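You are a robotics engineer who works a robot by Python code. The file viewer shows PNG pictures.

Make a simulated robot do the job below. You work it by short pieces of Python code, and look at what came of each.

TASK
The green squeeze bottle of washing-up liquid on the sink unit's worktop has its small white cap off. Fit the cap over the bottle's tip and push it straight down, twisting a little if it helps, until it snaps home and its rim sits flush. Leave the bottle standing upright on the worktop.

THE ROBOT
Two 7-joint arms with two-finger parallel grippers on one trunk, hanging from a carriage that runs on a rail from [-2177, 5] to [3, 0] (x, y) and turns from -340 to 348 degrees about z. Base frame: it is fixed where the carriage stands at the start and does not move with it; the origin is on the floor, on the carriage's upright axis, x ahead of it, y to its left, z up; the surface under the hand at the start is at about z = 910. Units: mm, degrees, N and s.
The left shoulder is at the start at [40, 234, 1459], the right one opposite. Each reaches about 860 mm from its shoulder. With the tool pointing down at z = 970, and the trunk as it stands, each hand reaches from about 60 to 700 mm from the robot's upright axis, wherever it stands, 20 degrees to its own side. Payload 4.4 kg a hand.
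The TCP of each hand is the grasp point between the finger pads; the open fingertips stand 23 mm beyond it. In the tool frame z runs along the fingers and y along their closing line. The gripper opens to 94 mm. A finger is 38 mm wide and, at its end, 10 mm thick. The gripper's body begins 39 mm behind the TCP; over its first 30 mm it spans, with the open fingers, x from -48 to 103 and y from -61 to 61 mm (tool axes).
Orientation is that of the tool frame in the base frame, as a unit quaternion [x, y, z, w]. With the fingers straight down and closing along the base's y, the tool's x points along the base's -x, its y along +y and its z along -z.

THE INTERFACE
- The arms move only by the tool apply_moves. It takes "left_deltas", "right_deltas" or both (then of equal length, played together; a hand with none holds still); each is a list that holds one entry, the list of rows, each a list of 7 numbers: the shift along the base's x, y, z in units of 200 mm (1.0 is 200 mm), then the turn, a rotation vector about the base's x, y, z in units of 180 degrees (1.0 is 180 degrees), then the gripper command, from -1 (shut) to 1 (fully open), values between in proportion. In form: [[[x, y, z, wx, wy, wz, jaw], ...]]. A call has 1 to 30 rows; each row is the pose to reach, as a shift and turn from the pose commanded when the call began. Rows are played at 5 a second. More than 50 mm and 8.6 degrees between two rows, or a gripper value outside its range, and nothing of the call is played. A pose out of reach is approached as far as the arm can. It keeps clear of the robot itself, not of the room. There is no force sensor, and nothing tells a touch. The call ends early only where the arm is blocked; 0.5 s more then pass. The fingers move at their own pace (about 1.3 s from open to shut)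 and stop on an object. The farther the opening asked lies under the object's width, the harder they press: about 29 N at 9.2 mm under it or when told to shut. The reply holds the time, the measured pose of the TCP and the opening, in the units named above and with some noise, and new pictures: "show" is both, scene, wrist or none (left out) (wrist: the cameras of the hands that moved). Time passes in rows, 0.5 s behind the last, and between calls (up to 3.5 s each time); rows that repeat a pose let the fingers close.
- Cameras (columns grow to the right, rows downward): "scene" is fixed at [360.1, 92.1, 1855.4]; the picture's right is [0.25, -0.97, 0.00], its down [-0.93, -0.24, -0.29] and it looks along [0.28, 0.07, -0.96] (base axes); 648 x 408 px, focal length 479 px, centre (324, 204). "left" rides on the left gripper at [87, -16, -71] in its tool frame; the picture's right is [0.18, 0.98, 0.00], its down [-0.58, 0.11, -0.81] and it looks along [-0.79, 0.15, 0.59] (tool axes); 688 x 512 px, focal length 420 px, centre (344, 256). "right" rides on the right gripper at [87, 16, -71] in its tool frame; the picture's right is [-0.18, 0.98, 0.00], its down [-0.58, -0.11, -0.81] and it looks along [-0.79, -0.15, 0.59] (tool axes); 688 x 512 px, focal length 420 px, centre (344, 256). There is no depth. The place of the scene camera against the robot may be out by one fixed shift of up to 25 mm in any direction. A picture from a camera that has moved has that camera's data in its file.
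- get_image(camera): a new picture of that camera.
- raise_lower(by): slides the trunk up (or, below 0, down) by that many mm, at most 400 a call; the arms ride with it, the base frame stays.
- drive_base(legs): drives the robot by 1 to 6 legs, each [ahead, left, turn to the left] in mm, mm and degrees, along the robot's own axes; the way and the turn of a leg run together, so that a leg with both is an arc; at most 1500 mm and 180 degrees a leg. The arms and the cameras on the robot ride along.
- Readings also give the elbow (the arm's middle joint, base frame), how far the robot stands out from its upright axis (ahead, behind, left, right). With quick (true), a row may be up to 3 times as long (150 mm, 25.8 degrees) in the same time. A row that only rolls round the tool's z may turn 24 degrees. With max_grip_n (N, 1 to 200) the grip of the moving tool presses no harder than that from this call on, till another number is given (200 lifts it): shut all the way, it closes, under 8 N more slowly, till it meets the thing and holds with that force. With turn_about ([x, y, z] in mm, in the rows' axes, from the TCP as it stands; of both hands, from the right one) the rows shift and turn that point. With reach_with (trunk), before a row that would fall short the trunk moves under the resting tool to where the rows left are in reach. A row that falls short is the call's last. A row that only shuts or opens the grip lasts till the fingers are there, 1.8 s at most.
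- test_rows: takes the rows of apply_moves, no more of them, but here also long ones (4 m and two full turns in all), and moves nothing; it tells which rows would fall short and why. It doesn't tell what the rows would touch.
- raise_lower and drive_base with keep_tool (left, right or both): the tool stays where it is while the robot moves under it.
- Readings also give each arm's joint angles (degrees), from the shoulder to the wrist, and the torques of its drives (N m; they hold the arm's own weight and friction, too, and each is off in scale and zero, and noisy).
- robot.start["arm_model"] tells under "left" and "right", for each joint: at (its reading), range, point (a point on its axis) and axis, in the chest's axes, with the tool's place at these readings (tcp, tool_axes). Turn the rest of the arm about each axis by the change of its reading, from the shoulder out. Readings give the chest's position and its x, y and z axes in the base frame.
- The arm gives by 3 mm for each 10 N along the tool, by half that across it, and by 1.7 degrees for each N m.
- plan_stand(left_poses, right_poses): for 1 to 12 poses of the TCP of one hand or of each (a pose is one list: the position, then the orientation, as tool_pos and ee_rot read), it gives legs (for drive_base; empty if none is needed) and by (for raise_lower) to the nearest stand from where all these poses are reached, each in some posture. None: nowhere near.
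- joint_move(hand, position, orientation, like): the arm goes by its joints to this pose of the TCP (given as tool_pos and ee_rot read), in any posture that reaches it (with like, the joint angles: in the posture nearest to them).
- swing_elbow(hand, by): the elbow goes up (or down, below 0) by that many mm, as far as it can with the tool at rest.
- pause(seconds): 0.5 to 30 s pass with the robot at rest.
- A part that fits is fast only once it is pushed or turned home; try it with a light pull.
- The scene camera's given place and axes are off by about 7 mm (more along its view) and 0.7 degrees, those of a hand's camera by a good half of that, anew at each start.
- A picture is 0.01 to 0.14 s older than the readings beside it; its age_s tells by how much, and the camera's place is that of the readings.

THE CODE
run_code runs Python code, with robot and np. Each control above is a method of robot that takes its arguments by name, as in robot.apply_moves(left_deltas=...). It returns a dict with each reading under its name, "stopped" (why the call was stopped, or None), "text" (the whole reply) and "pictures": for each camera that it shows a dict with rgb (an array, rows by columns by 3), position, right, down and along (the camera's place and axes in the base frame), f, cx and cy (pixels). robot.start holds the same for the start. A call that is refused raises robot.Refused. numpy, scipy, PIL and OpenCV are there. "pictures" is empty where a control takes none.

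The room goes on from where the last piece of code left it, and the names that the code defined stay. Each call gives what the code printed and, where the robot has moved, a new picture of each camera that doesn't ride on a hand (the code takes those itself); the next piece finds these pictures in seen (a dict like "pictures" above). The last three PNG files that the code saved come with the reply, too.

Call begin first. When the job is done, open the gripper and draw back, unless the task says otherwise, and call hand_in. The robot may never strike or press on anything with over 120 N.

Request:
begin()

```text
The code runs in /workdir/runs/start0.
clock: 0.0
left_tool_pos: [432.0, 339.4, 1295.0]
left_ee_rot: [0.0, 1.0, -0.001, 0.0]
left_opening: 94.1
left_joint angles: [49.8, 61.1, -40.2, 120.2, 80.2, -110.3, 49.2]
left_joint torques: [13.42, 8.74, 8.12, 1.33, 0.01, 0.03, 0.02]
left_elbow: [206.7, 550.7, 1347.3]
right_tool_pos: [611.2, -131.3, 1246.3]
right_ee_rot: [0.001, 1.0, 0.0, 0.0]
right_opening: 93.8
right_joint angles: [58.9, 15.1, -42.8, 78.4, 48.7, -115.2, 40.7]
right_joint torques: [20.04, 1.58, 6.96, 4.41, 0.3, -0.1, -0.17]
right_elbow: [364.4, -314.1, 1290.5]
trunk travel left (down, up): [-596.0, 174.0]
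robot x, y, heading: [-3.6, 0.9, 0.0]
stands out: [667.0, 94.0, 635.0, 393.0]
chest position: [-0.9, 0.1, 1458.6]
chest axes: [[1.0, 0.0, 0.0], [0.0, 1.0, 0.0], [0.0, 0.0, 1.0]]
at 0 s; pictures: scene
```

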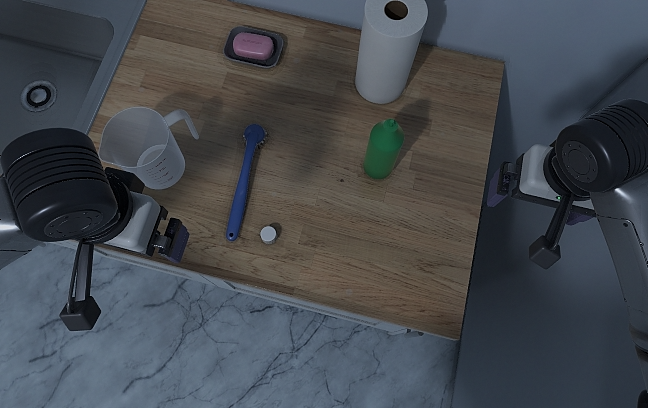

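```python
import json
from PIL import Image
s=robot.start
print(s.keys())
print(s['arm_model'])
for c in ['scene','left','right']:
    r=robot.get_image(camera=c)
    p=r['pictures'][c]
    print(c,{k:v for k,v in p.items() if k!='rgb'})
    im=Image.fromarray(p['rgb'])
    if c=='scene': im=im.resize((1296*1,816),Image.LANCZOS)
    im.save(c+'.png')
print(r.keys())
```

```text
dict_keys(['stopped', 'text', 'clock', 'left_tool_pos', 'left_ee_rot', 'left_opening', 'left_joint angles', 'left_joint torques', 'left_elbow', 'right_tool_pos', 'right_ee_rot', 'right_opening', 'right_joint angles', 'right_joint torques', 'right_elbow', 'trunk travel left (down, up)', 'robot x, y, heading', 'stands out', 'chest position', 'chest axes', 'pictures', 'arm_model'])
{'left': {'at': [49.81, 61.08, -40.17, 120.23, 80.24, -110.28, 49.22], 'range': [[-66.0, 170.0], [-23.0, 147.0], [-147.0, 147.0], [2.0, 144.0], [-164.0, 164.0], [-115.0, 115.0], [-172.0, 172.0]], 'point': [[40.0, 161.4, 0.0], [40.0, 234.3, 0.0], [81.5, 332.7, -35.0], [207.2, 552.4, -110.0], [295.6, 497.2, -78.8], [431.2, 340.0, -2.1], [431.2, 340.0, -57.1]], 'axis': [[0.0, -1.0, 0.0], [0.6453, 0.0, 0.7639], [-0.3694, -0.8753, 0.312], [0.0948, -0.3695, -0.9244], [-0.6128, 0.7101, -0.3467], [-0.7571, -0.6532, 0.0002], [0.0, 0.0002, 1.0]], 'slides': [False, False, False, False, False, False, False], 'tcp': [431.2, 340.0, -164.1], 'tool_axes': [[-1.0, -0.0001, 0.0], [-0.0001, 1.0, -0.0002], [0.0, -0.0002, -1.0]]}, 'right': {'at': [58.91, 15.08, -42.83, 78.36, 48.74, -115.17, 40.69], 'range': [[-66.0, 170.0], [-23.0, 147.0], [-147.0, 147.0], [2.0, 144.0], [-164.0, 164.0], [-115.0, 115.0], [-172.0, 172.0]], 'point': [[40.0, -161.4, 0.0], [40.0, -234.4, 0.0], [132.9, -263.6, -56.0], [366.3, -311.3, -169.9], [459.7, -261.9, -144.3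], [611.5, -131.2, -50.2], [611.6, -131.2, -105.2]], 'axis': [[0.0, -1.0, 0.0], [-0.5163, 0.0, -0.8564], [0.8269, -0.2602, -0.4986], [0.1876, -0.7082, 0.6807], [0.686, 0.5904, 0.4252], [0.6521, -0.7581, 0.0005], [0.0003, -0.0004, -1.0]], 'slides': [False, False, False, False, False, False, False], 'tcp': [611.6, -131.3, -212.2], 'tool_axes': [[-1.0, -0.0002, -0.0003], [-0.0002, 1.0, -0.0004], [0.0003, -0.0004, -1.0]]}}
scene {'position': array([ 360.1,   92.1, 1855.4]), 'right': array([ 0.2457, -0.9694,  0.    ]), 'down': array([-0.9275, -0.2351, -0.2907]), 'along': array([ 0.2818,  0.0714, -0.9568]), 'f': 479.1, 'cx': 324.0, 'cy': 204.0, 'age_s': 0.05}
left {'position': array([ 343.4,  324.1, 1367.1]), 'right': array([-1.834e-01,  9.831e-01,  7.000e-04]), 'down': array([0.5814, 0.1079, 0.8064]), 'along': array([ 0.7927,  0.1481, -0.5914]), 'f': 419.6, 'cx': 344.0, 'cy': 256.0, 'age_s': 0.044}
right {'position': array([ 525.7, -115. , 1316.5]), 'right': array([1.850e-01, 9.827e-01, 6.000e-04]), 'down': array([ 0.5803, -0.1096,  0.807 ]), 'along': array([ 0.7931, -0.149 , -0.5905]), 'f': 419.6, 'cx': 344.0, 'cy': 256.0, 'age_s': 0.027}
dict_keys(['stopped', 'text', 'taken', 'pictures'])
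at 0 s; pictures: scene.png, left.png, right.png
```

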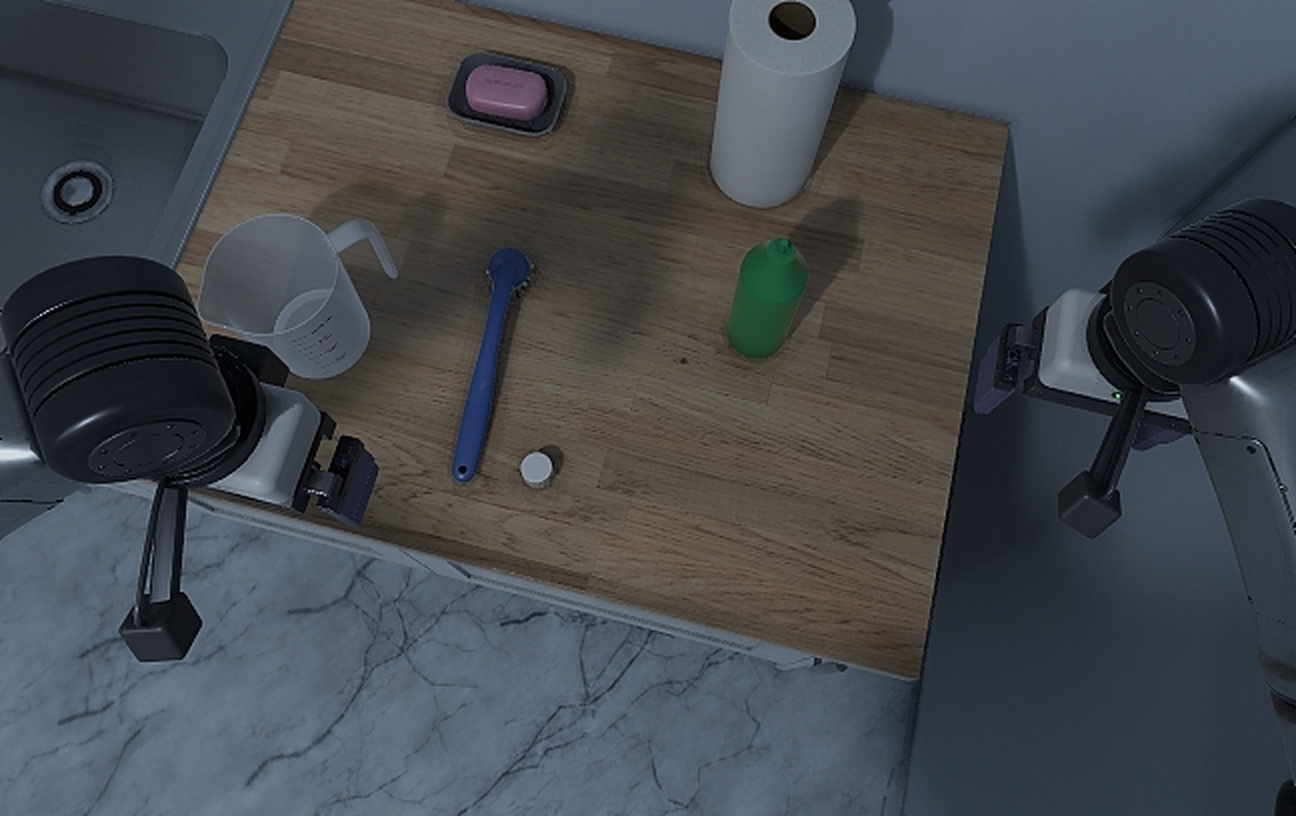

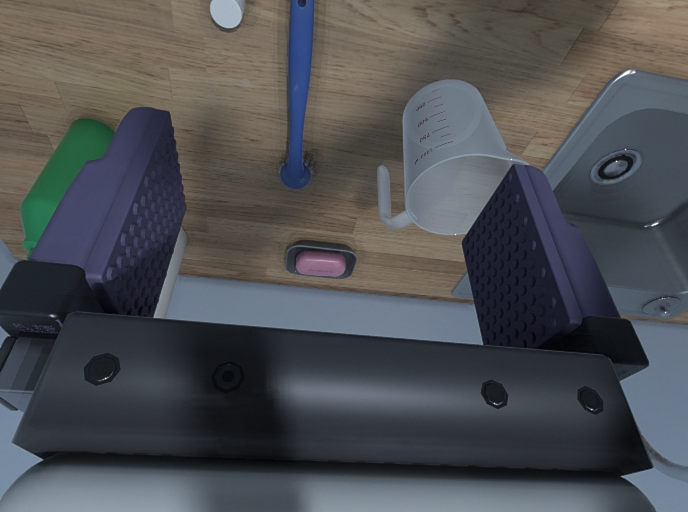

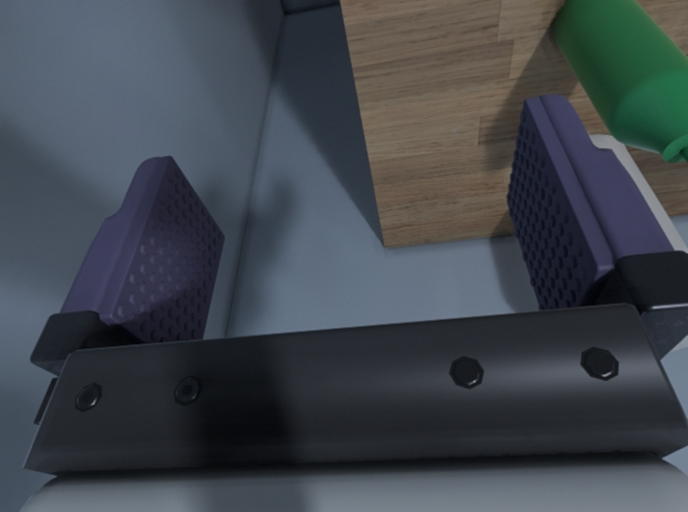

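```python
from scipy.spatial.transform import Rotation as R
import cv2
def ray(p,u,v):
    d=p['along']+p['right']*(u-p['cx'])/p['f']+p['down']*(v-p['cy'])/p['f']
    return np.array(p['position']),d/np.linalg.norm(d)
def onz(p,u,v,z):
    o,d=ray(p,u,v); return o+d*(z-o[2])/d[2]
def proj(p,X):
    X=np.asarray(X,float)-p['position']; z=X@p['along']
    return np.stack([p['cx']+p['f']*(X@p['right'])/z,p['cy']+p['f']*(X@p['down'])/z],-1)
def tri(rays):
    A=np.zeros((3,3));b=np.zeros(3)
    for o,d in rays:
        M=np.eye(3)-np.outer(d,d);A+=M;b+=M@o
    X=np.linalg.solve(A,b)
    return X,[np.linalg.norm((np.eye(3)-np.outer(d,d))@(X-o)) for o,d in rays]
def pic(c):
    return robot.get_image(camera=c)['pictures'][c]
def crop(p,box,name,k=4):
    im=Image.fromarray(p['rgb']).crop(box); im.resize((im.width*k,im.height*k),Image.BICUBIC).save(name)
P0={c:pic(c) for c in ['scene','left','right']}
S=P0['scene']
for n,(u,v,z) in dict(cap=(268.5,234,930),bb=(378,166,910),corner=(503,62,910),corner2=(459,339,910),towel=(380,82,910),brush=(232,235,915),brushh=(255,135,940),jug=(161,165,910)).items():
    print(n,onz(S,u,v,z))
print('cap',tri([ray(S,268.5,234),ray(P0['left'],226,12)]))
print('tip',tri([ray(S,391.5,121),ray(P0['right'],688,155)]))
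print('corner',tri([ray(S,503.5,61.5),ray(P0['right'],385,247)]))
crop(S,(340,90,440,190),'a.png',8)
crop(S,(240,205,300,265),'b.png',10)
```

```text
cap [545.42615451 252.47948986 930.        ]
bb [747.94034589  72.64479279 910.        ]
corner [1064.28403652 -147.98920803  910.        ]
corner2 [ 441.72679577 -151.82599656  910.        ]
towel [945.58487576 111.33165267 910.        ]
brush [528.40397672 325.69266067 915.        ]
brushh [740.28666167 337.09702242 940.        ]
jug [637.40579396 517.97266355 910.        ]
cap (array([541.4295653 , 248.99720036, 951.50044969]), [np.float64(0.3807445624126408), np.float64(0.380744562412578)])
tip (array([ 753.60628199,   73.63345032, 1099.57929201]), [np.float64(4.252185340894593), np.float64(4.252185340894998)])
corner (array([1071.73414532, -150.2900306 ,  901.51697502]), [np.float64(0.7968239658477075), np.float64(0.7968239658477769)])
at 0 s; pictures: a.png, b.png
```

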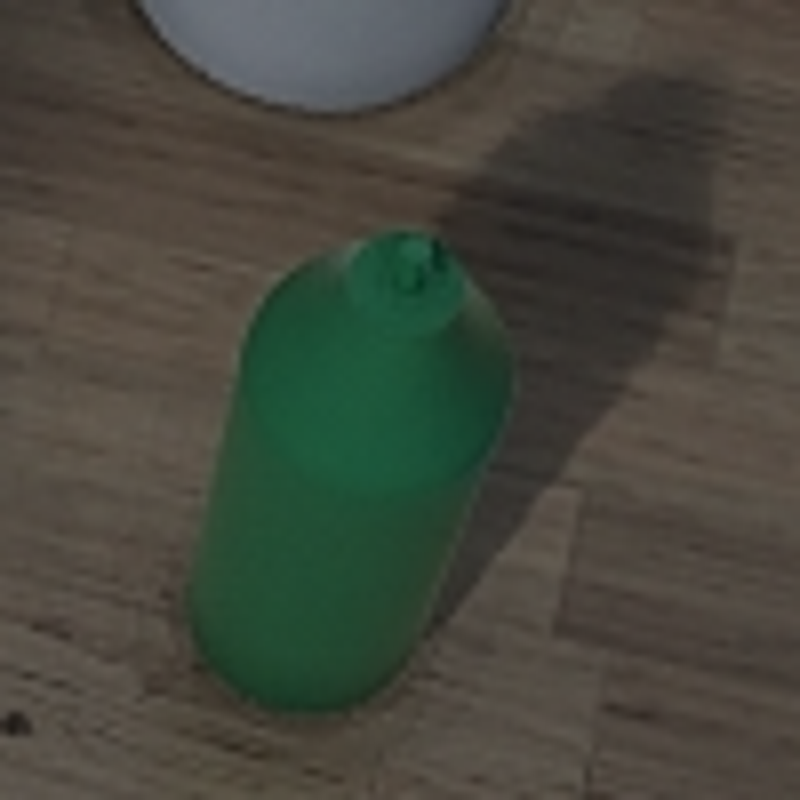

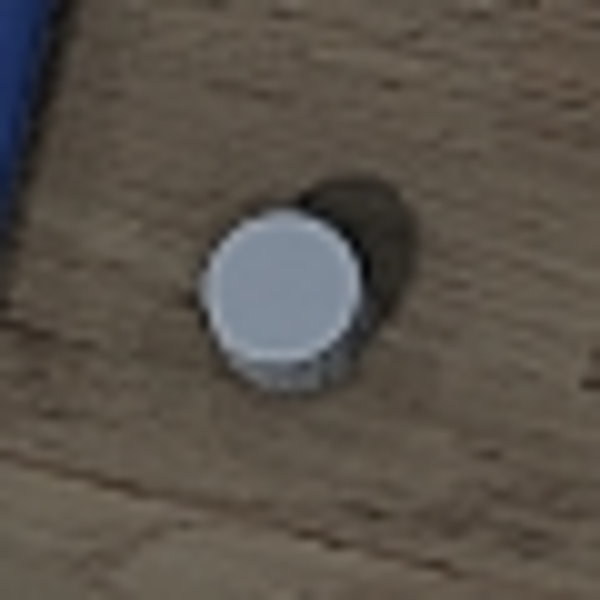

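```python
print('wall floor',onz(S,452,407,0),onz(S,459,345,0), onz(P0['right'],284,13,0))
print('wall corner', tri([ray(S,575,115),ray(P0['right'],250,200)]))
print('backwall',onz(S,503,61,910),onz(S,300,15,910))
qd=[0,1,0,0]
print(robot.plan_stand(left_poses=[[545,252,935]+qd,[545,252,1150]+qd,[750,73,1180]+qd,[750,73,1090]+qd])['text'])
print(robot.plan_stand(right_poses=[[545,252,935]+qd,[545,252,1150]+qd,[750,73,1180]+qd,[750,73,1090]+qd])['text'])
print(robot.test_rows(left_deltas=[[[ (750-432)/200,(73-339)/200,(1150-1295)/200,0,0,0,1]]])['text'])
print(robot.test_rows(right_deltas=[[[ (750-611)/200,(73+131)/200,(1150-1246)/200,0,0,0,1]]])['text'])
```

```text
wall floor [ 281.84655707 -401.32299696    0.        ] [ 499.06184604 -390.18715018    0.        ] [1061.51598756 -396.29412125    0.        ]
wall corner (array([1075.79283089, -397.35434389,  746.39016357]), [np.float64(6.568420233062809), np.float64(6.568420233062887)])
backwall [1066.87875759 -147.6234268   910.        ] [1073.40446963  330.89186585  910.        ]
legs: [[0.0, 0.0, -60.0]]
by: 0.0
legs: [[0.0, 0.0, 60.0]]
by: -100.0
left hand would fall short: row 1 (row 1: the arm is stretched; short by 46.0 mm and 0.0 degrees; no clear posture reaches the last pose from here; with reach_with the robot looks for a place from which the rows are in reach)
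right hand would fall short: row 1 (row 1: the arm is stretched; short by 103.0 mm and 0.0 degrees; no clear posture reaches the last pose from here; with reach_with the robot looks for a place from which the rows are in reach)
at 0 s; pictures: scene
```

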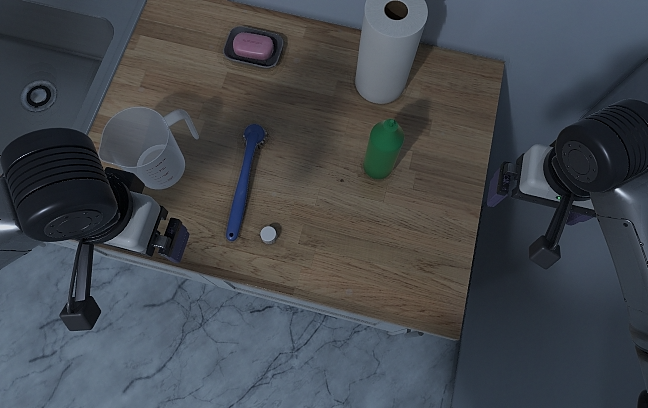

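```python
ST={'r':robot.start}
CMD={h:[np.array(robot.start[h+'_tool_pos'],float),R.from_quat([0,1,0,0])] for h in ['left','right']}
JAW={'left':1.0,'right':1.0}
def down(yaw): return R.from_euler('z',yaw,degrees=True)*R.from_quat([0,1,0,0])
def rep(r,h):
    Rm=R.from_quat(r[h+'_ee_rot'])
    print(h,'pos',np.round(r[h+'_tool_pos'],1),'cmd',np.round(CMD[h][0],1),'roterr',np.round((Rm*CMD[h][1].inv()).as_rotvec(degrees=True),2),'open',r[h+'_opening'],'elbow',r[h+'_elbow'],'J',r[h+'_joint angles'],'stopped',r['stopped'],'out',r['stands out'],'t',r['clock'])
def mkrows(h,pos=None,rot=None,jaw=None,step=35,astep=7,hold=0):
    p0,R0=CMD[h]
    pos=p0 if pos is None else np.array(pos,float); rot=R0 if rot is None else rot
    jaw=JAW[h] if jaw is None else jaw
    dp=pos-p0; w=(rot*R0.inv()).as_rotvec(degrees=True)
    n=int(max(1,np.ceil(np.linalg.norm(dp)/step),np.ceil(np.linalg.norm(w)/astep)))
    rows=[[float(x) for x in list(dp*i/n/200)+list(w*i/n/180)+[jaw]] for i in range(1,n+1)]
    rows+= [rows[-1]]*hold
    return rows,pos,rot,jaw
def test(h,pos=None,rot=None):
    rows,*_=mkrows(h,pos,rot)
    t=robot.test_rows(**{h+'_deltas':[rows]})['text'];print(t);return t
def sync(h,r=None):
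    r=r or ST['r']; CMD[h]=[np.array(r[h+'_tool_pos'],float),R.from_quat(r[h+'_ee_rot'])]
def move(h,pos=None,rot=None,jaw=None,step=35,astep=7,hold=0,quiet=False,**kw):
    rows,pos,rot,jaw=mkrows(h,pos,rot,jaw,step,astep,hold)
    assert len(rows)<=30,len(rows)
    r=robot.apply_moves(**{h+'_deltas':[rows]},show='none',**kw)
    ST['r']=r;CMD[h]=[pos,rot];JAW[h]=jaw
    err=np.linalg.norm(np.array(r[h+'_tool_pos'])-pos)
    if not quiet: rep(r,h)
    if r['stopped'] or 'short' in r['text']:
        print(r['text']); sync(h,r)
    return r
def save(p,name,flip=True,k=1):
    im=Image.fromarray(p['rgb'])
    if k!=1: im=im.resize((int(im.width*k),int(im.height*k)),Image.BICUBIC)
    im.save(name)
test('left',rot=down(120))
r=move('left',rot=down(75),astep=15)
a=pic('left');save(a,'a.png')
r=move('left',rot=down(120),astep=15)
b=pic('left');save(b,'b.png')
print(r['text'])
```

```text
every row is in reach
left pos [ 431.6  338.9 1295.1] cmd [ 432.   339.4 1295. ] roterr [0.11 0.23 0.37] open 94.1 elbow [207.8, 561.7, 1369.9] J [56.1, 63.9, -48.7, 120.2, 82.6, -105.9, 125.4] stopped None out [667.0, 94.0, 641.0, 393.0] t 1.7
left pos [ 430.2  340.6 1296.1] cmd [ 432.   339.4 1295. ] roterr [ 0.04 -0.16  0.25] open 94.1 elbow [203.6, 559.4, 1373.0] J [56.0, 63.9, -48.3, 120.4, 82.4, -106.0, 170.3] stopped None out [667.0, 94.0, 642.0, 393.0] t 2.8
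clock: 2.8
left_tool_pos: [430.2, 340.6, 1296.1]
left_ee_rot: [0.867, -0.498, 0.001, -0.001]
left_opening: 94.1
left_joint angles: [56.0, 63.9, -48.3, 120.4, 82.4, -106.0, 170.3]
left_joint torques: [13.43, 8.55, 9.08, 1.44, -0.05, 0.07, -0.06]
left_elbow: [203.6, 559.4, 1373.0]
right_tool_pos: [611.2, -131.2, 1246.4]
right_ee_rot: [0.001, 1.0, 0.0, 0.0]
right_opening: 93.8
right_joint angles: [59.0, 15.1, -42.8, 78.4, 48.8, -115.3, 40.7]
right_joint torques: [19.31, 1.02, 6.37, 4.18, 0.26, -0.06, -0.18]
right_elbow: [364.4, -314.1, 1290.5]
left joints allow a turn about the tool's z of: [340.0, 0.0]
trunk travel left (down, up): [-596.0, 174.0]
robot x, y, heading: [-3.6, 0.9, 0.0]
stands out: [667.0, 94.0, 642.0, 393.0]
chest position: [-0.8, 0.3, 1458.3]
chest axes: [[1.0, 0.0, 0.0], [0.0, 1.0, 0.0], [0.0, 0.0, 1.0]]
at 3 s; pictures: scene, a.png, b.png
```

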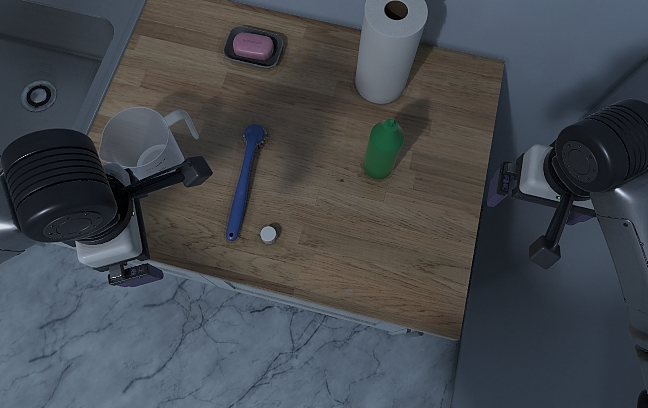

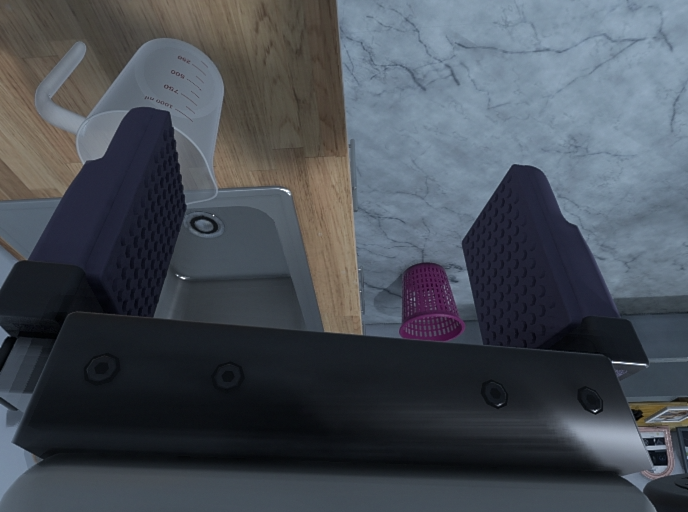

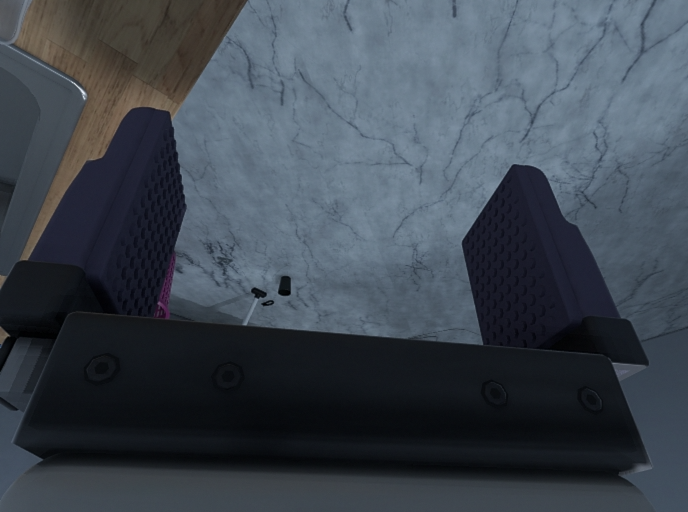

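```python
r=move('left',rot=down(0),astep=15)
r=robot.drive_base(legs=[[0,0,40]])
print(r['text']);ST['r']=r
for h in ['left','right']: sync(h)
p=pic('right');save(p,'a.png')
print({k:v for k,v in pic('scene').items() if k!='rgb'})
```

```text
left pos [ 431.6  341.3 1295.3] cmd [ 432.   339.4 1295. ] roterr [0. 0. 0.] open 94.1 elbow [206.4, 565.0, 1381.5] J [58.6, 64.9, -52.1, 120.3, 83.3, -104.2, 50.2] stopped None out [667.0, 94.0, 643.0, 393.0] t 4.9
clock: 7.2
left_tool_pos: [113.6, 536.5, 1295.2]
left_ee_rot: [-0.342, 0.94, 0.0, -0.001]
left_opening: 94.1
left_joint angles: [58.6, 64.8, -52.1, 120.3, 83.3, -104.2, 50.4]
left_joint torques: [13.96, 7.22, 8.18, 1.11, -0.01, -0.18, 0.05]
left_elbow: [-201.7, 561.6, 1381.5]
right_tool_pos: [554.4, 291.7, 1246.0]
right_ee_rot: [-0.341, 0.94, -0.001, 0.0]
right_opening: 93.8
right_joint angles: [58.9, 15.1, -42.9, 78.4, 48.7, -115.1, 40.7]
right_joint torques: [19.57, 2.07, 6.79, 4.62, 0.37, -0.03, -0.11]
right_elbow: [479.6, -2.1, 1290.3]
trunk travel left (down, up): [-596.0, 174.0]
robot x, y, heading: [1.8, -1.1, 39.9]
stands out: [667.0, 94.0, 643.0, 393.0]
chest position: [-0.4, 0.6, 1459.8]
chest axes: [[0.7675, 0.6411, 0.0], [-0.6411, 0.7675, -0.0001], [-0.0001, 0.0, 1.0]]
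{'position': array([ 360.1,   92.1, 1855.4]), 'right': array([ 0.2457, -0.9694,  0.    ]), 'down': array([-0.9275, -0.2351, -0.2907]), 'along': array([ 0.2818,  0.0714, -0.9568]), 'f': 479.1, 'cx': 324.0, 'cy': 204.0, 'age_s': 0.035}
at 7 s; pictures: scene, a.png
```

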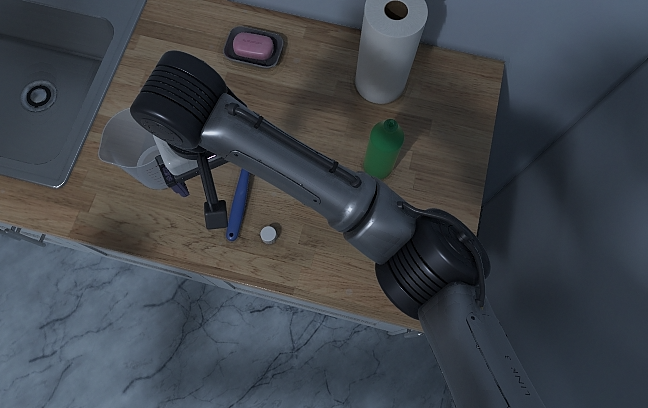

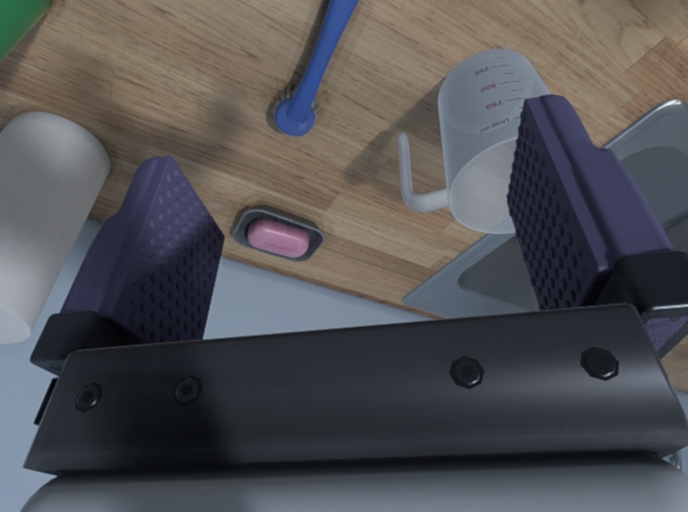

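```python
CMD['right'][1]=down(39.9);CMD['left'][1]=down(39.9)
test('right',[680,73,1200],down(0))
r=move('right',[560,230,1220],down(20))
r=move('right',[680,73,1200],down(0),hold=2)
V=[]
def snap(h='right'):
    p=pic(h);p['tcp']=np.array(ST['r'][h+'_tool_pos']);p['q']=np.array(ST['r'][h+'_ee_rot']);p['cmd']=(CMD[h][0].copy(),CMD[h][1]);V.append(p);print('view',len(V)-1,p['position'],p['along']);return p
p=snap();save(p,'a.png',k=1.5)
```

```text
every row is in reach
right pos [ 557.   229.6 1219.9] cmd [ 560.  230. 1220.] roterr [ 0.06 -0.34  0.04] open 93.8 elbow [491.7, -73.9, 1269.0] J [53.6, 25.0, -44.3, 89.5, 53.6, -113.2, 63.0] stopped None out [629.0, 94.0, 643.0, 456.0] t 8.3
right pos [ 678.9   73.9 1201.2] cmd [ 680.   73. 1200.] roterr [0.23 0.11 0.11] open 93.8 elbow [527.2, -217.7, 1323.3] J [55.2, 49.4, -51.1, 86.1, 67.4, -98.7, 67.1] stopped None out [622.0, 94.0, 643.0, 584.0] t 9.9
view 0 [ 592.4   88.9 1270.5] [ 0.7915 -0.1436 -0.5941]
at 10 s; pictures: scene, a.png
```

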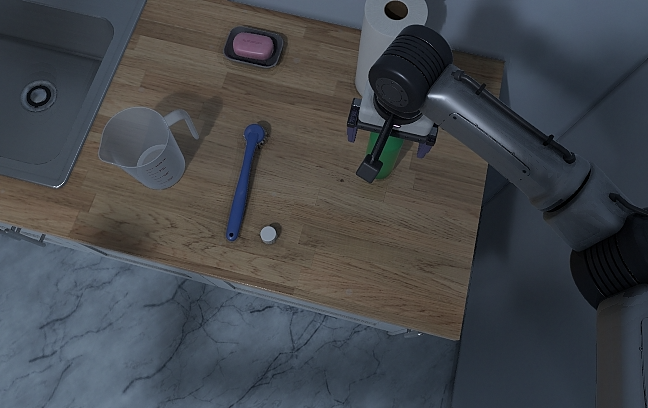

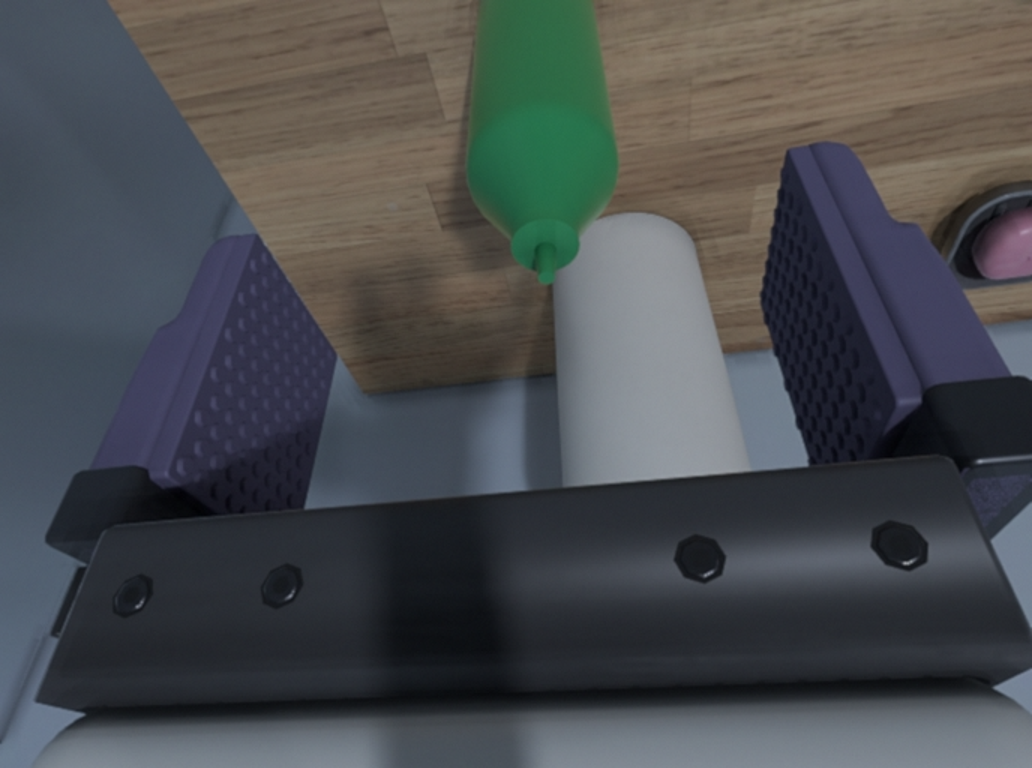

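```python
print(tri([ray(S,391.5,121),ray(V[0],364,185)]))
ims=[]
for pos in [[700,73,1160],[745,73,1165],[700,110,1160],[700,40,1160]]:
    r=move('right',pos,hold=3)
    p=snap();ims.append(p['rgb'])
Image.fromarray(np.vstack([np.hstack(ims[:2]),np.hstack(ims[2:])])).save('a.png')
```

```text
(array([ 759.04013046,   70.94992283, 1097.15701226]), [np.float64(0.7134155760867944), np.float64(0.713415576086783)])
right pos [ 698.9   72.1 1160. ] cmd [ 700.   73. 1160.] roterr [0.   0.   0.23] open 93.8 elbow [523.4, -203.2, 1314.4] J [53.7, 47.2, -52.1, 78.9, 64.9, -94.2, 62.4] stopped None out [637.0, 94.0, 643.0, 572.0] t 11.0
view 1 [ 612.6   88.  1230.3] [ 0.7927 -0.1443 -0.5923]
right pos [ 743.    73.8 1165.7] cmd [ 745.   73. 1165.] roterr [0.11 0.   0.23] open 93.8 elbow [529.2, -173.1, 1323.7] J [58.2, 43.5, -52.3, 66.4, 63.7, -93.4, 54.1] stopped None out [672.0, 94.0, 643.0, 555.0] t 12.1
view 2 [ 657.7   89.7 1236.3] [ 0.7922 -0.1444 -0.5929]
right pos [ 698.3  112.5 1160.5] cmd [ 700.  110. 1160.] roterr [0.   0.   0.23] open 93.8 elbow [527.0, -167.2, 1313.6] J [56.8, 41.7, -54.1, 73.6, 63.4, -94.1, 62.8] stopped None out [663.0, 94.0, 643.0, 545.0] t 13.2
view 3 [ 612.1  126.4 1230.1] [ 0.7927 -0.1447 -0.5922]
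right pos [ 698.6   39.9 1161.3] cmd [ 700.   40. 1160.] roterr [0.11 0.   0.23] open 93.8 elbow [519.5, -234.9, 1314.3] J [51.3, 51.5, -51.2, 82.2, 66.4, -93.0, 61.6] stopped None out [616.0, 94.0, 643.0, 592.0] t 14.3
view 4 [ 613.2   54.3 1231.5] [ 0.7922 -0.144  -0.5931]
at 14 s; pictures: scene, a.png
```

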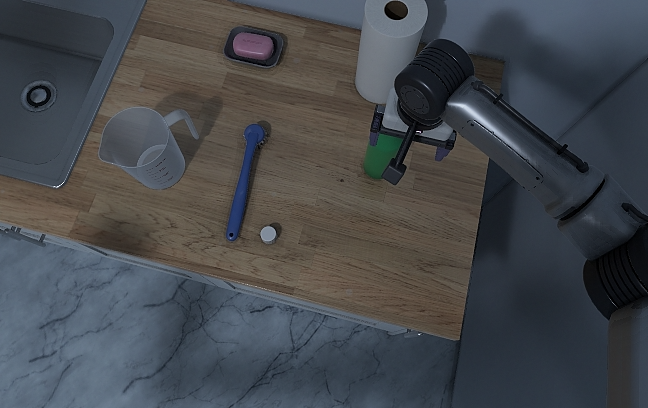

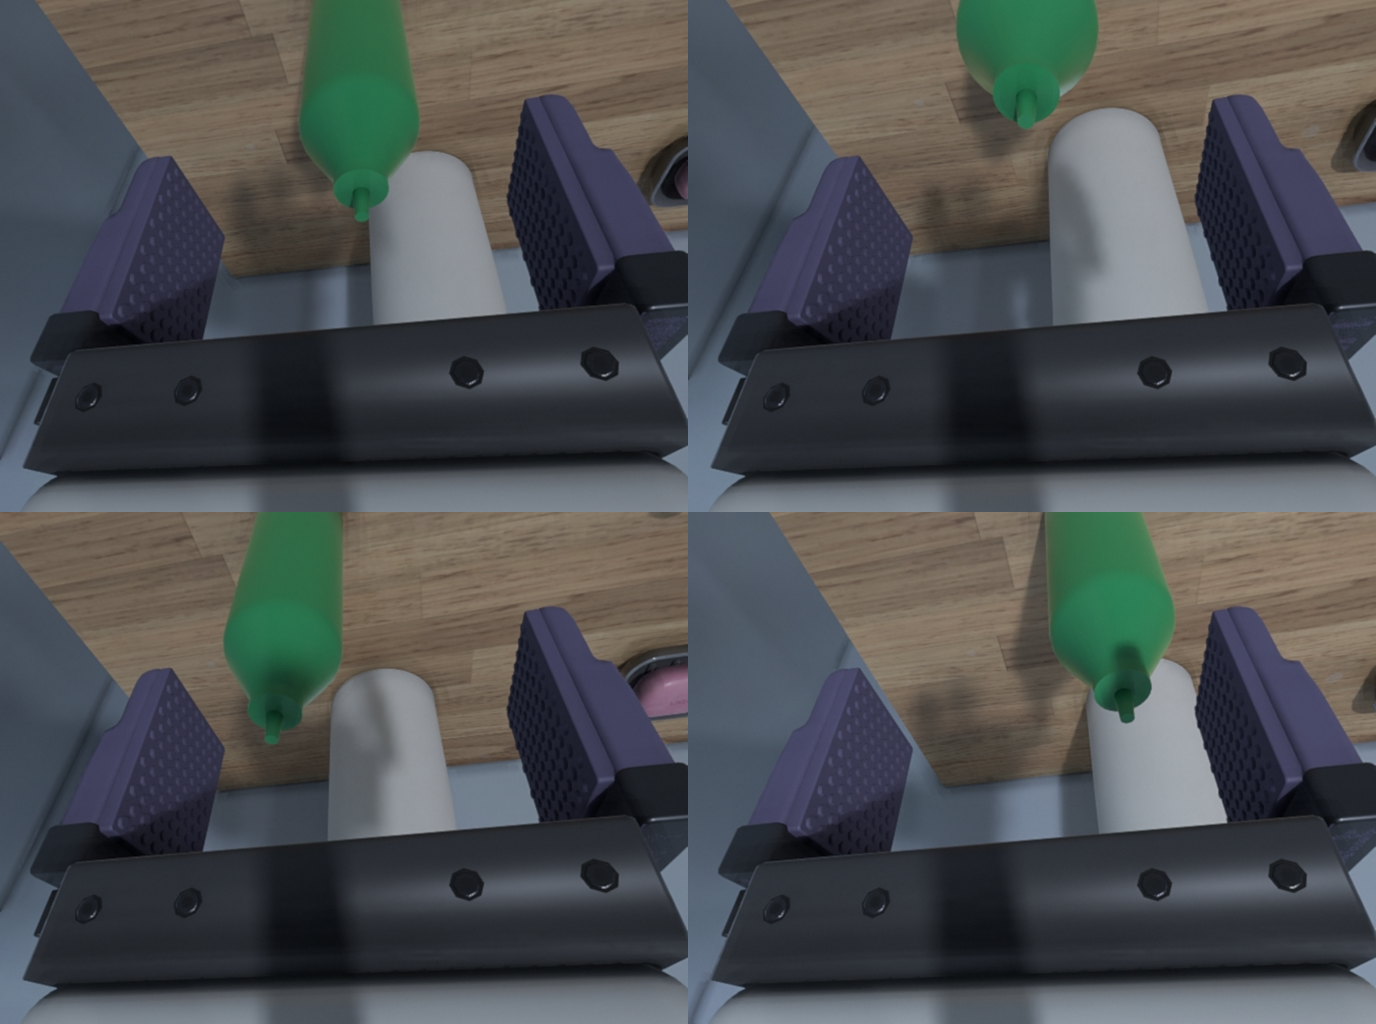

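```python
def zoom(p,c,hw=50,k=6,marks=(),gain=1.0,curves=()):
    u0,v0=int(round(c[0]))-hw,int(round(c[1]))-hw
    im=Image.fromarray(np.clip(p['rgb'].astype(float)*gain,0,255).astype(np.uint8)).crop((u0,v0,u0+2*hw,v0+2*hw)).resize((2*hw*k,2*hw*k),Image.BICUBIC)
    a=np.array(im)
    for t in range(0,2*hw):
        if (u0+t)%10==0:
            cv2.line(a,(t*k,0),(t*k,8),(255,255,0),1);cv2.putText(a,str(u0+t),(t*k-10,20),0,0.35,(255,255,0),1)
        if (v0+t)%10==0:
            cv2.line(a,(0,t*k),(8,t*k),(255,255,0),1);cv2.putText(a,str(v0+t),(10,t*k+4),0,0.35,(255,255,0),1)
    for m in marks:
        cv2.drawMarker(a,(int((m[0]-u0)*k),int((m[1]-v0)*k)),(255,0,0),cv2.MARKER_CROSS,10,1)
    for cu in curves:
        for m in cu: cv2.circle(a,(int((m[0]-u0)*k),int((m[1]-v0)*k)),1,(255,0,0),-1)
    return a
def grid(ims,n,name):
    while len(ims)%n: ims=ims+[np.zeros_like(ims[0])]
    Image.fromarray(np.vstack([np.hstack(ims[i:i+n]) for i in range(0,len(ims),n)])).save(name)
tp=[(364,185),(362,216),(338,123),(272,227),(439,206)]
X,e=tri([ray(V[i],*tp[i]) for i in range(5)]);print(X,e)
grid([zoom(V[i],np.array(tp[i])-[0,22],hw=40,k=6,gain=1.5) for i in range(5)],3,'a.png')
```

```text
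[ 746.38590265   70.90393379 1110.54988362] [np.float64(0.8176062530603369), np.float64(0.6859752121583481), np.float64(0.8808430087445637), np.float64(1.4199264725849223), np.float64(0.8184108595378283)]
at 14 s; pictures: a.png
```

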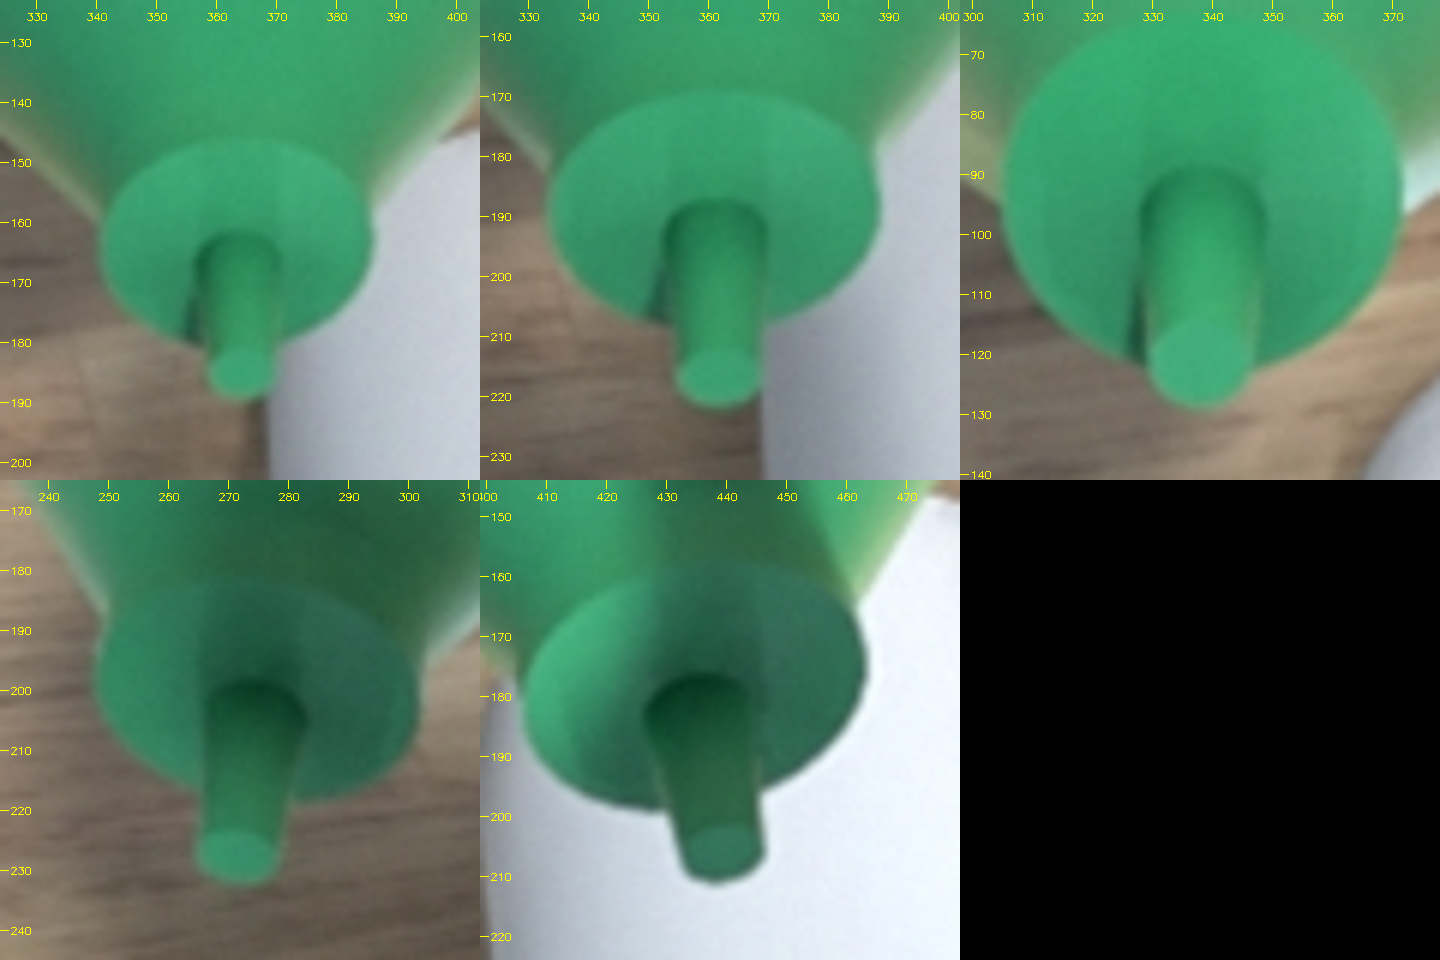

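```python
tp=[(364.1,185.3),(361.7,216.8),(338.1,121.6),(271.6,227.7),(438.8,206.4)]
cp=[(363.3,163.8),(361,188.8),(338.5,94),(275,200),(435,178)]
TIP,e=tri([ray(V[i],*tp[i]) for i in range(5)]);print(TIP,np.round(e,2))
COL,e=tri([ray(V[i],*cp[i]) for i in range(5)]);print(COL,np.round(e,2))
print('scene tip',onz(S,391.5,121,TIP[2]))
r=move('right',[620,120,1170])
r=move('right',[520,245,1130])
test('right',[510,248,1010])
r=move('right',[500,248,1040],hold=3)
p=snap();save(p,'a.png',k=1.5)
```

```text
[ 745.60502551   70.95624637 1111.47149952] [0.86 0.53 0.72 1.28 1.01]
[ 744.83934483   71.19269114 1095.63006879] [0.75 0.53 0.79 1.35 0.73]
scene tip [ 751.66179764   72.03441679 1111.47149952]
right pos [ 619.   120.6 1170.3] cmd [ 620.  120. 1170.] roterr [0.   0.   0.23] open 93.8 elbow [520.9, -189.7, 1301.1] J [52.5, 44.4, -53.6, 92.1, 64.3, -98.3, 77.0] stopped None out [607.0, 94.0, 643.0, 562.0] t 15.7
right pos [ 517.5  244.1 1131.1] cmd [ 520.  245. 1130.] roterr [0.   0.   0.11] open 93.8 elbow [493.4, -81.3, 1259.6] J [52.9, 26.4, -60.0, 88.0, 56.5, -98.5, 89.9] stopped None out [609.0, 94.0, 643.0, 459.0] t 17.1
every row is in reach
right pos [ 497.7  245.8 1042. ] cmd [ 500.  248. 1040.] roterr [0.   0.   0.23] open 93.8 elbow [463.7, -80.3, 1224.6] J [46.5, 23.6, -62.8, 81.8, 50.5, -89.7, 88.2] stopped None out [595.0, 94.0, 643.0, 441.0] t 18.3
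view 5 [ 412.5  261.2 1112.4] [ 0.7922 -0.1442 -0.5929]
at 18 s; pictures: scene, a.png
```

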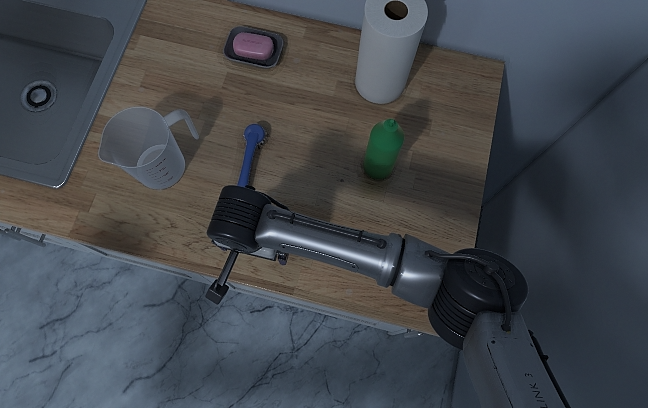

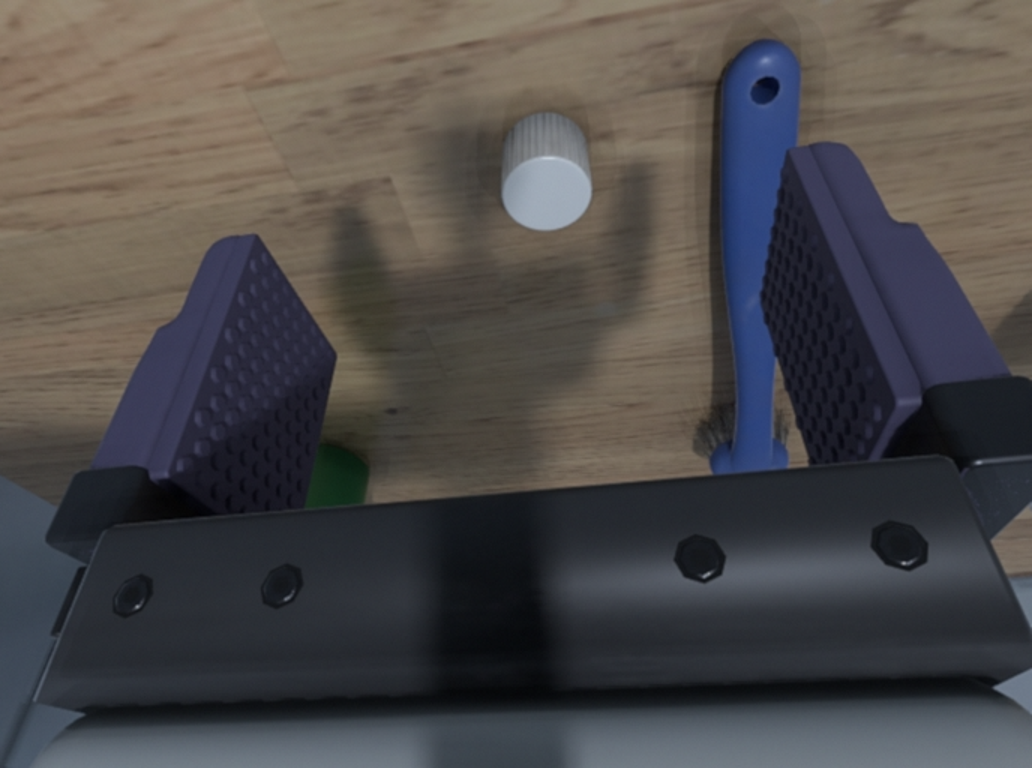

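```python
ims=[]
for pos in [[495,250,992],[538,250,995],[495,282,992],[495,217,992]]:
    r=move('right',pos,hold=3)
    p=snap();ims.append(p['rgb'])
Image.fromarray(np.vstack([np.hstack(ims[:2]),np.hstack(ims[2:])])).save('a.png')
```

```text
right pos [494.2 248.3 990.7] cmd [495. 250. 992.] roterr [0.   0.   0.23] open 93.8 elbow [452.5, -73.0, 1211.9] J [44.3, 21.2, -64.9, 74.8, 48.4, -83.4, 86.1] stopped None out [593.0, 94.0, 643.0, 426.0] t 19.4
view 6 [ 408.4  263.8 1062.7] [ 0.7932 -0.1456 -0.5912]
right pos [537.9 248.5 995.3] cmd [538. 250. 995.] roterr [0.11 0.   0.23] open 93.8 elbow [460.0, -62.2, 1225.2] J [46.8, 20.9, -63.3, 67.9, 50.3, -81.9, 79.8] stopped None out [626.0, 94.0, 643.0, 426.0] t 20.5
view 7 [ 450.7  264.2 1066.6] [ 0.7924 -0.1435 -0.593 ]
right pos [493.  278.9 992.5] cmd [495. 282. 992.] roterr [0.   0.   0.23] open 93.8 elbow [439.9, -39.4, 1212.7] J [46.0, 16.2, -64.2, 68.2, 47.5, -83.1, 84.4] stopped None out [612.0, 94.0, 643.0, 395.0] t 21.6
view 8 [ 407.3  294.9 1062.4] [ 0.7929 -0.143  -0.5922]
right pos [493.3 216.2 994.3] cmd [495. 217. 992.] roterr [0.11 0.   0.23] open 93.8 elbow [457.7, -106.1, 1210.6] J [42.1, 26.3, -64.5, 81.7, 48.7, -83.9, 87.4] stopped None out [571.0, 94.0, 643.0, 458.0] t 22.7
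view 9 [ 408.7  229.2 1063.2] [ 0.7929 -0.1447 -0.5919]
at 23 s; pictures: scene, a.png
```

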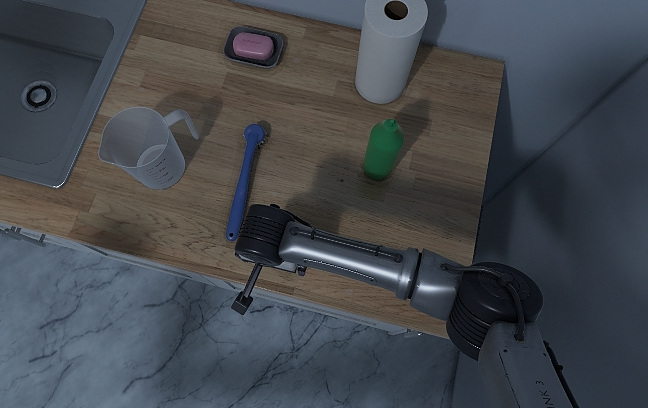

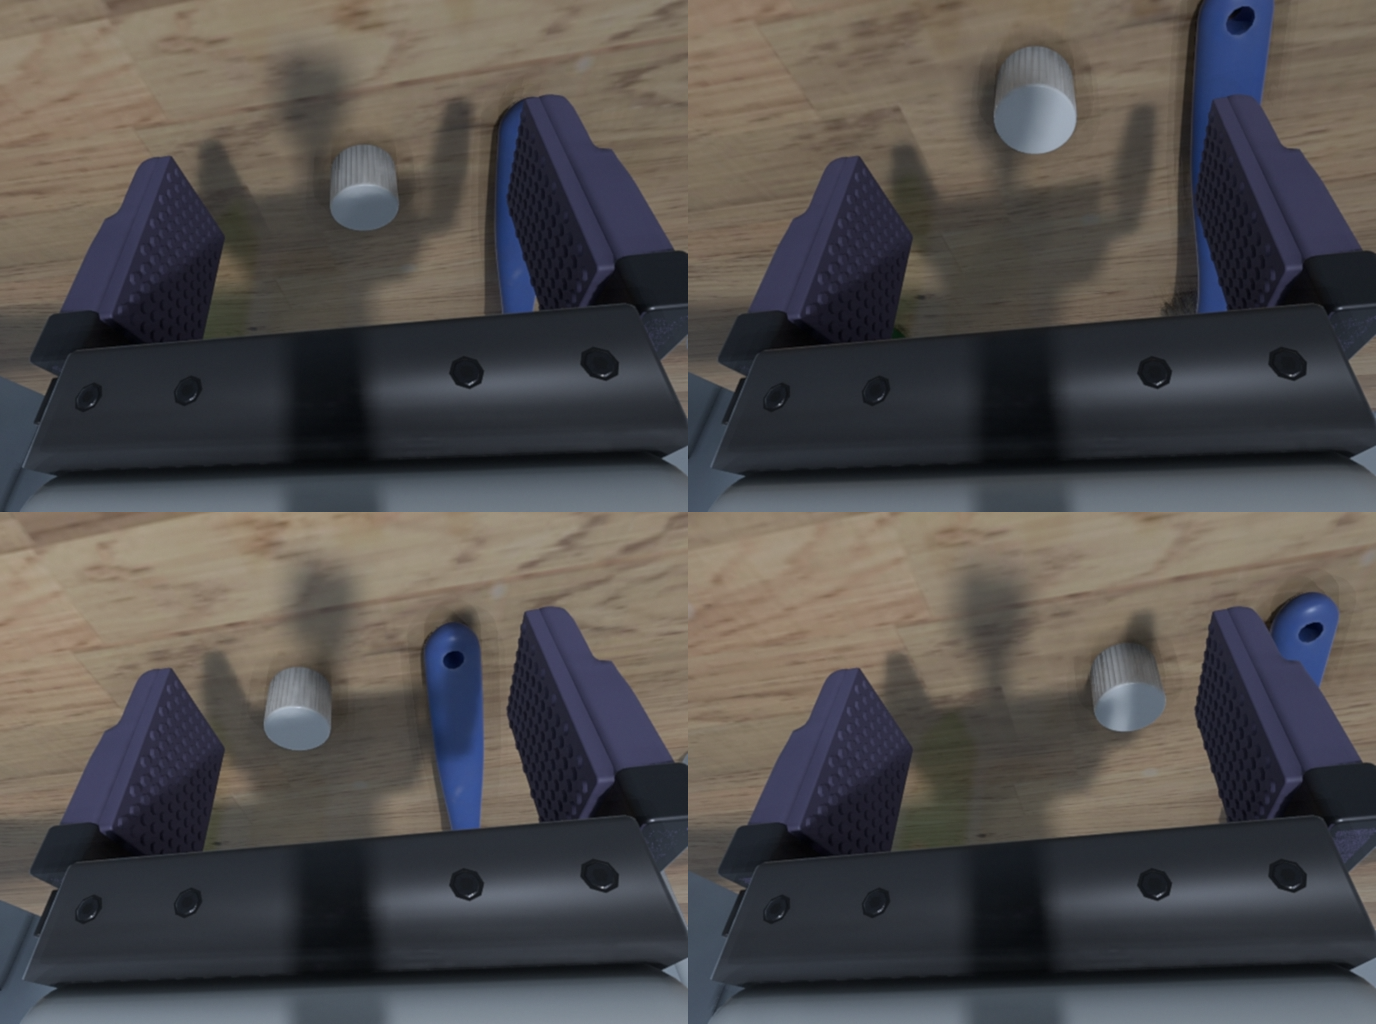

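```python
kp=[(364.5,128.5),(364,207),(347,119),(297.5,216),(441.5,194.5)]
CAP,e=tri([ray(V[5+i],*kp[i]) for i in range(5)]);print(CAP,np.round(e,2))
def circ(c,r,n=48):
    t=np.linspace(0,2*np.pi,n,endpoint=False);return np.array(c)+np.stack([r*np.cos(t),r*np.sin(t),0*t],1)
ims=[]
for i in range(5):
    p=V[5+i]
    ims.append(zoom(p,np.array(kp[i])-[0,18],hw=60,k=4,gain=1.4,curves=[proj(p,circ(CAP,15)),proj(p,circ(CAP-[0,0,27],15))]))
grid(ims,3,'a.png')
```

```text
[545.60342426 247.88132716 933.50737631] [0.24 0.82 1.05 0.39 0.48]
at 23 s; pictures: a.png
```

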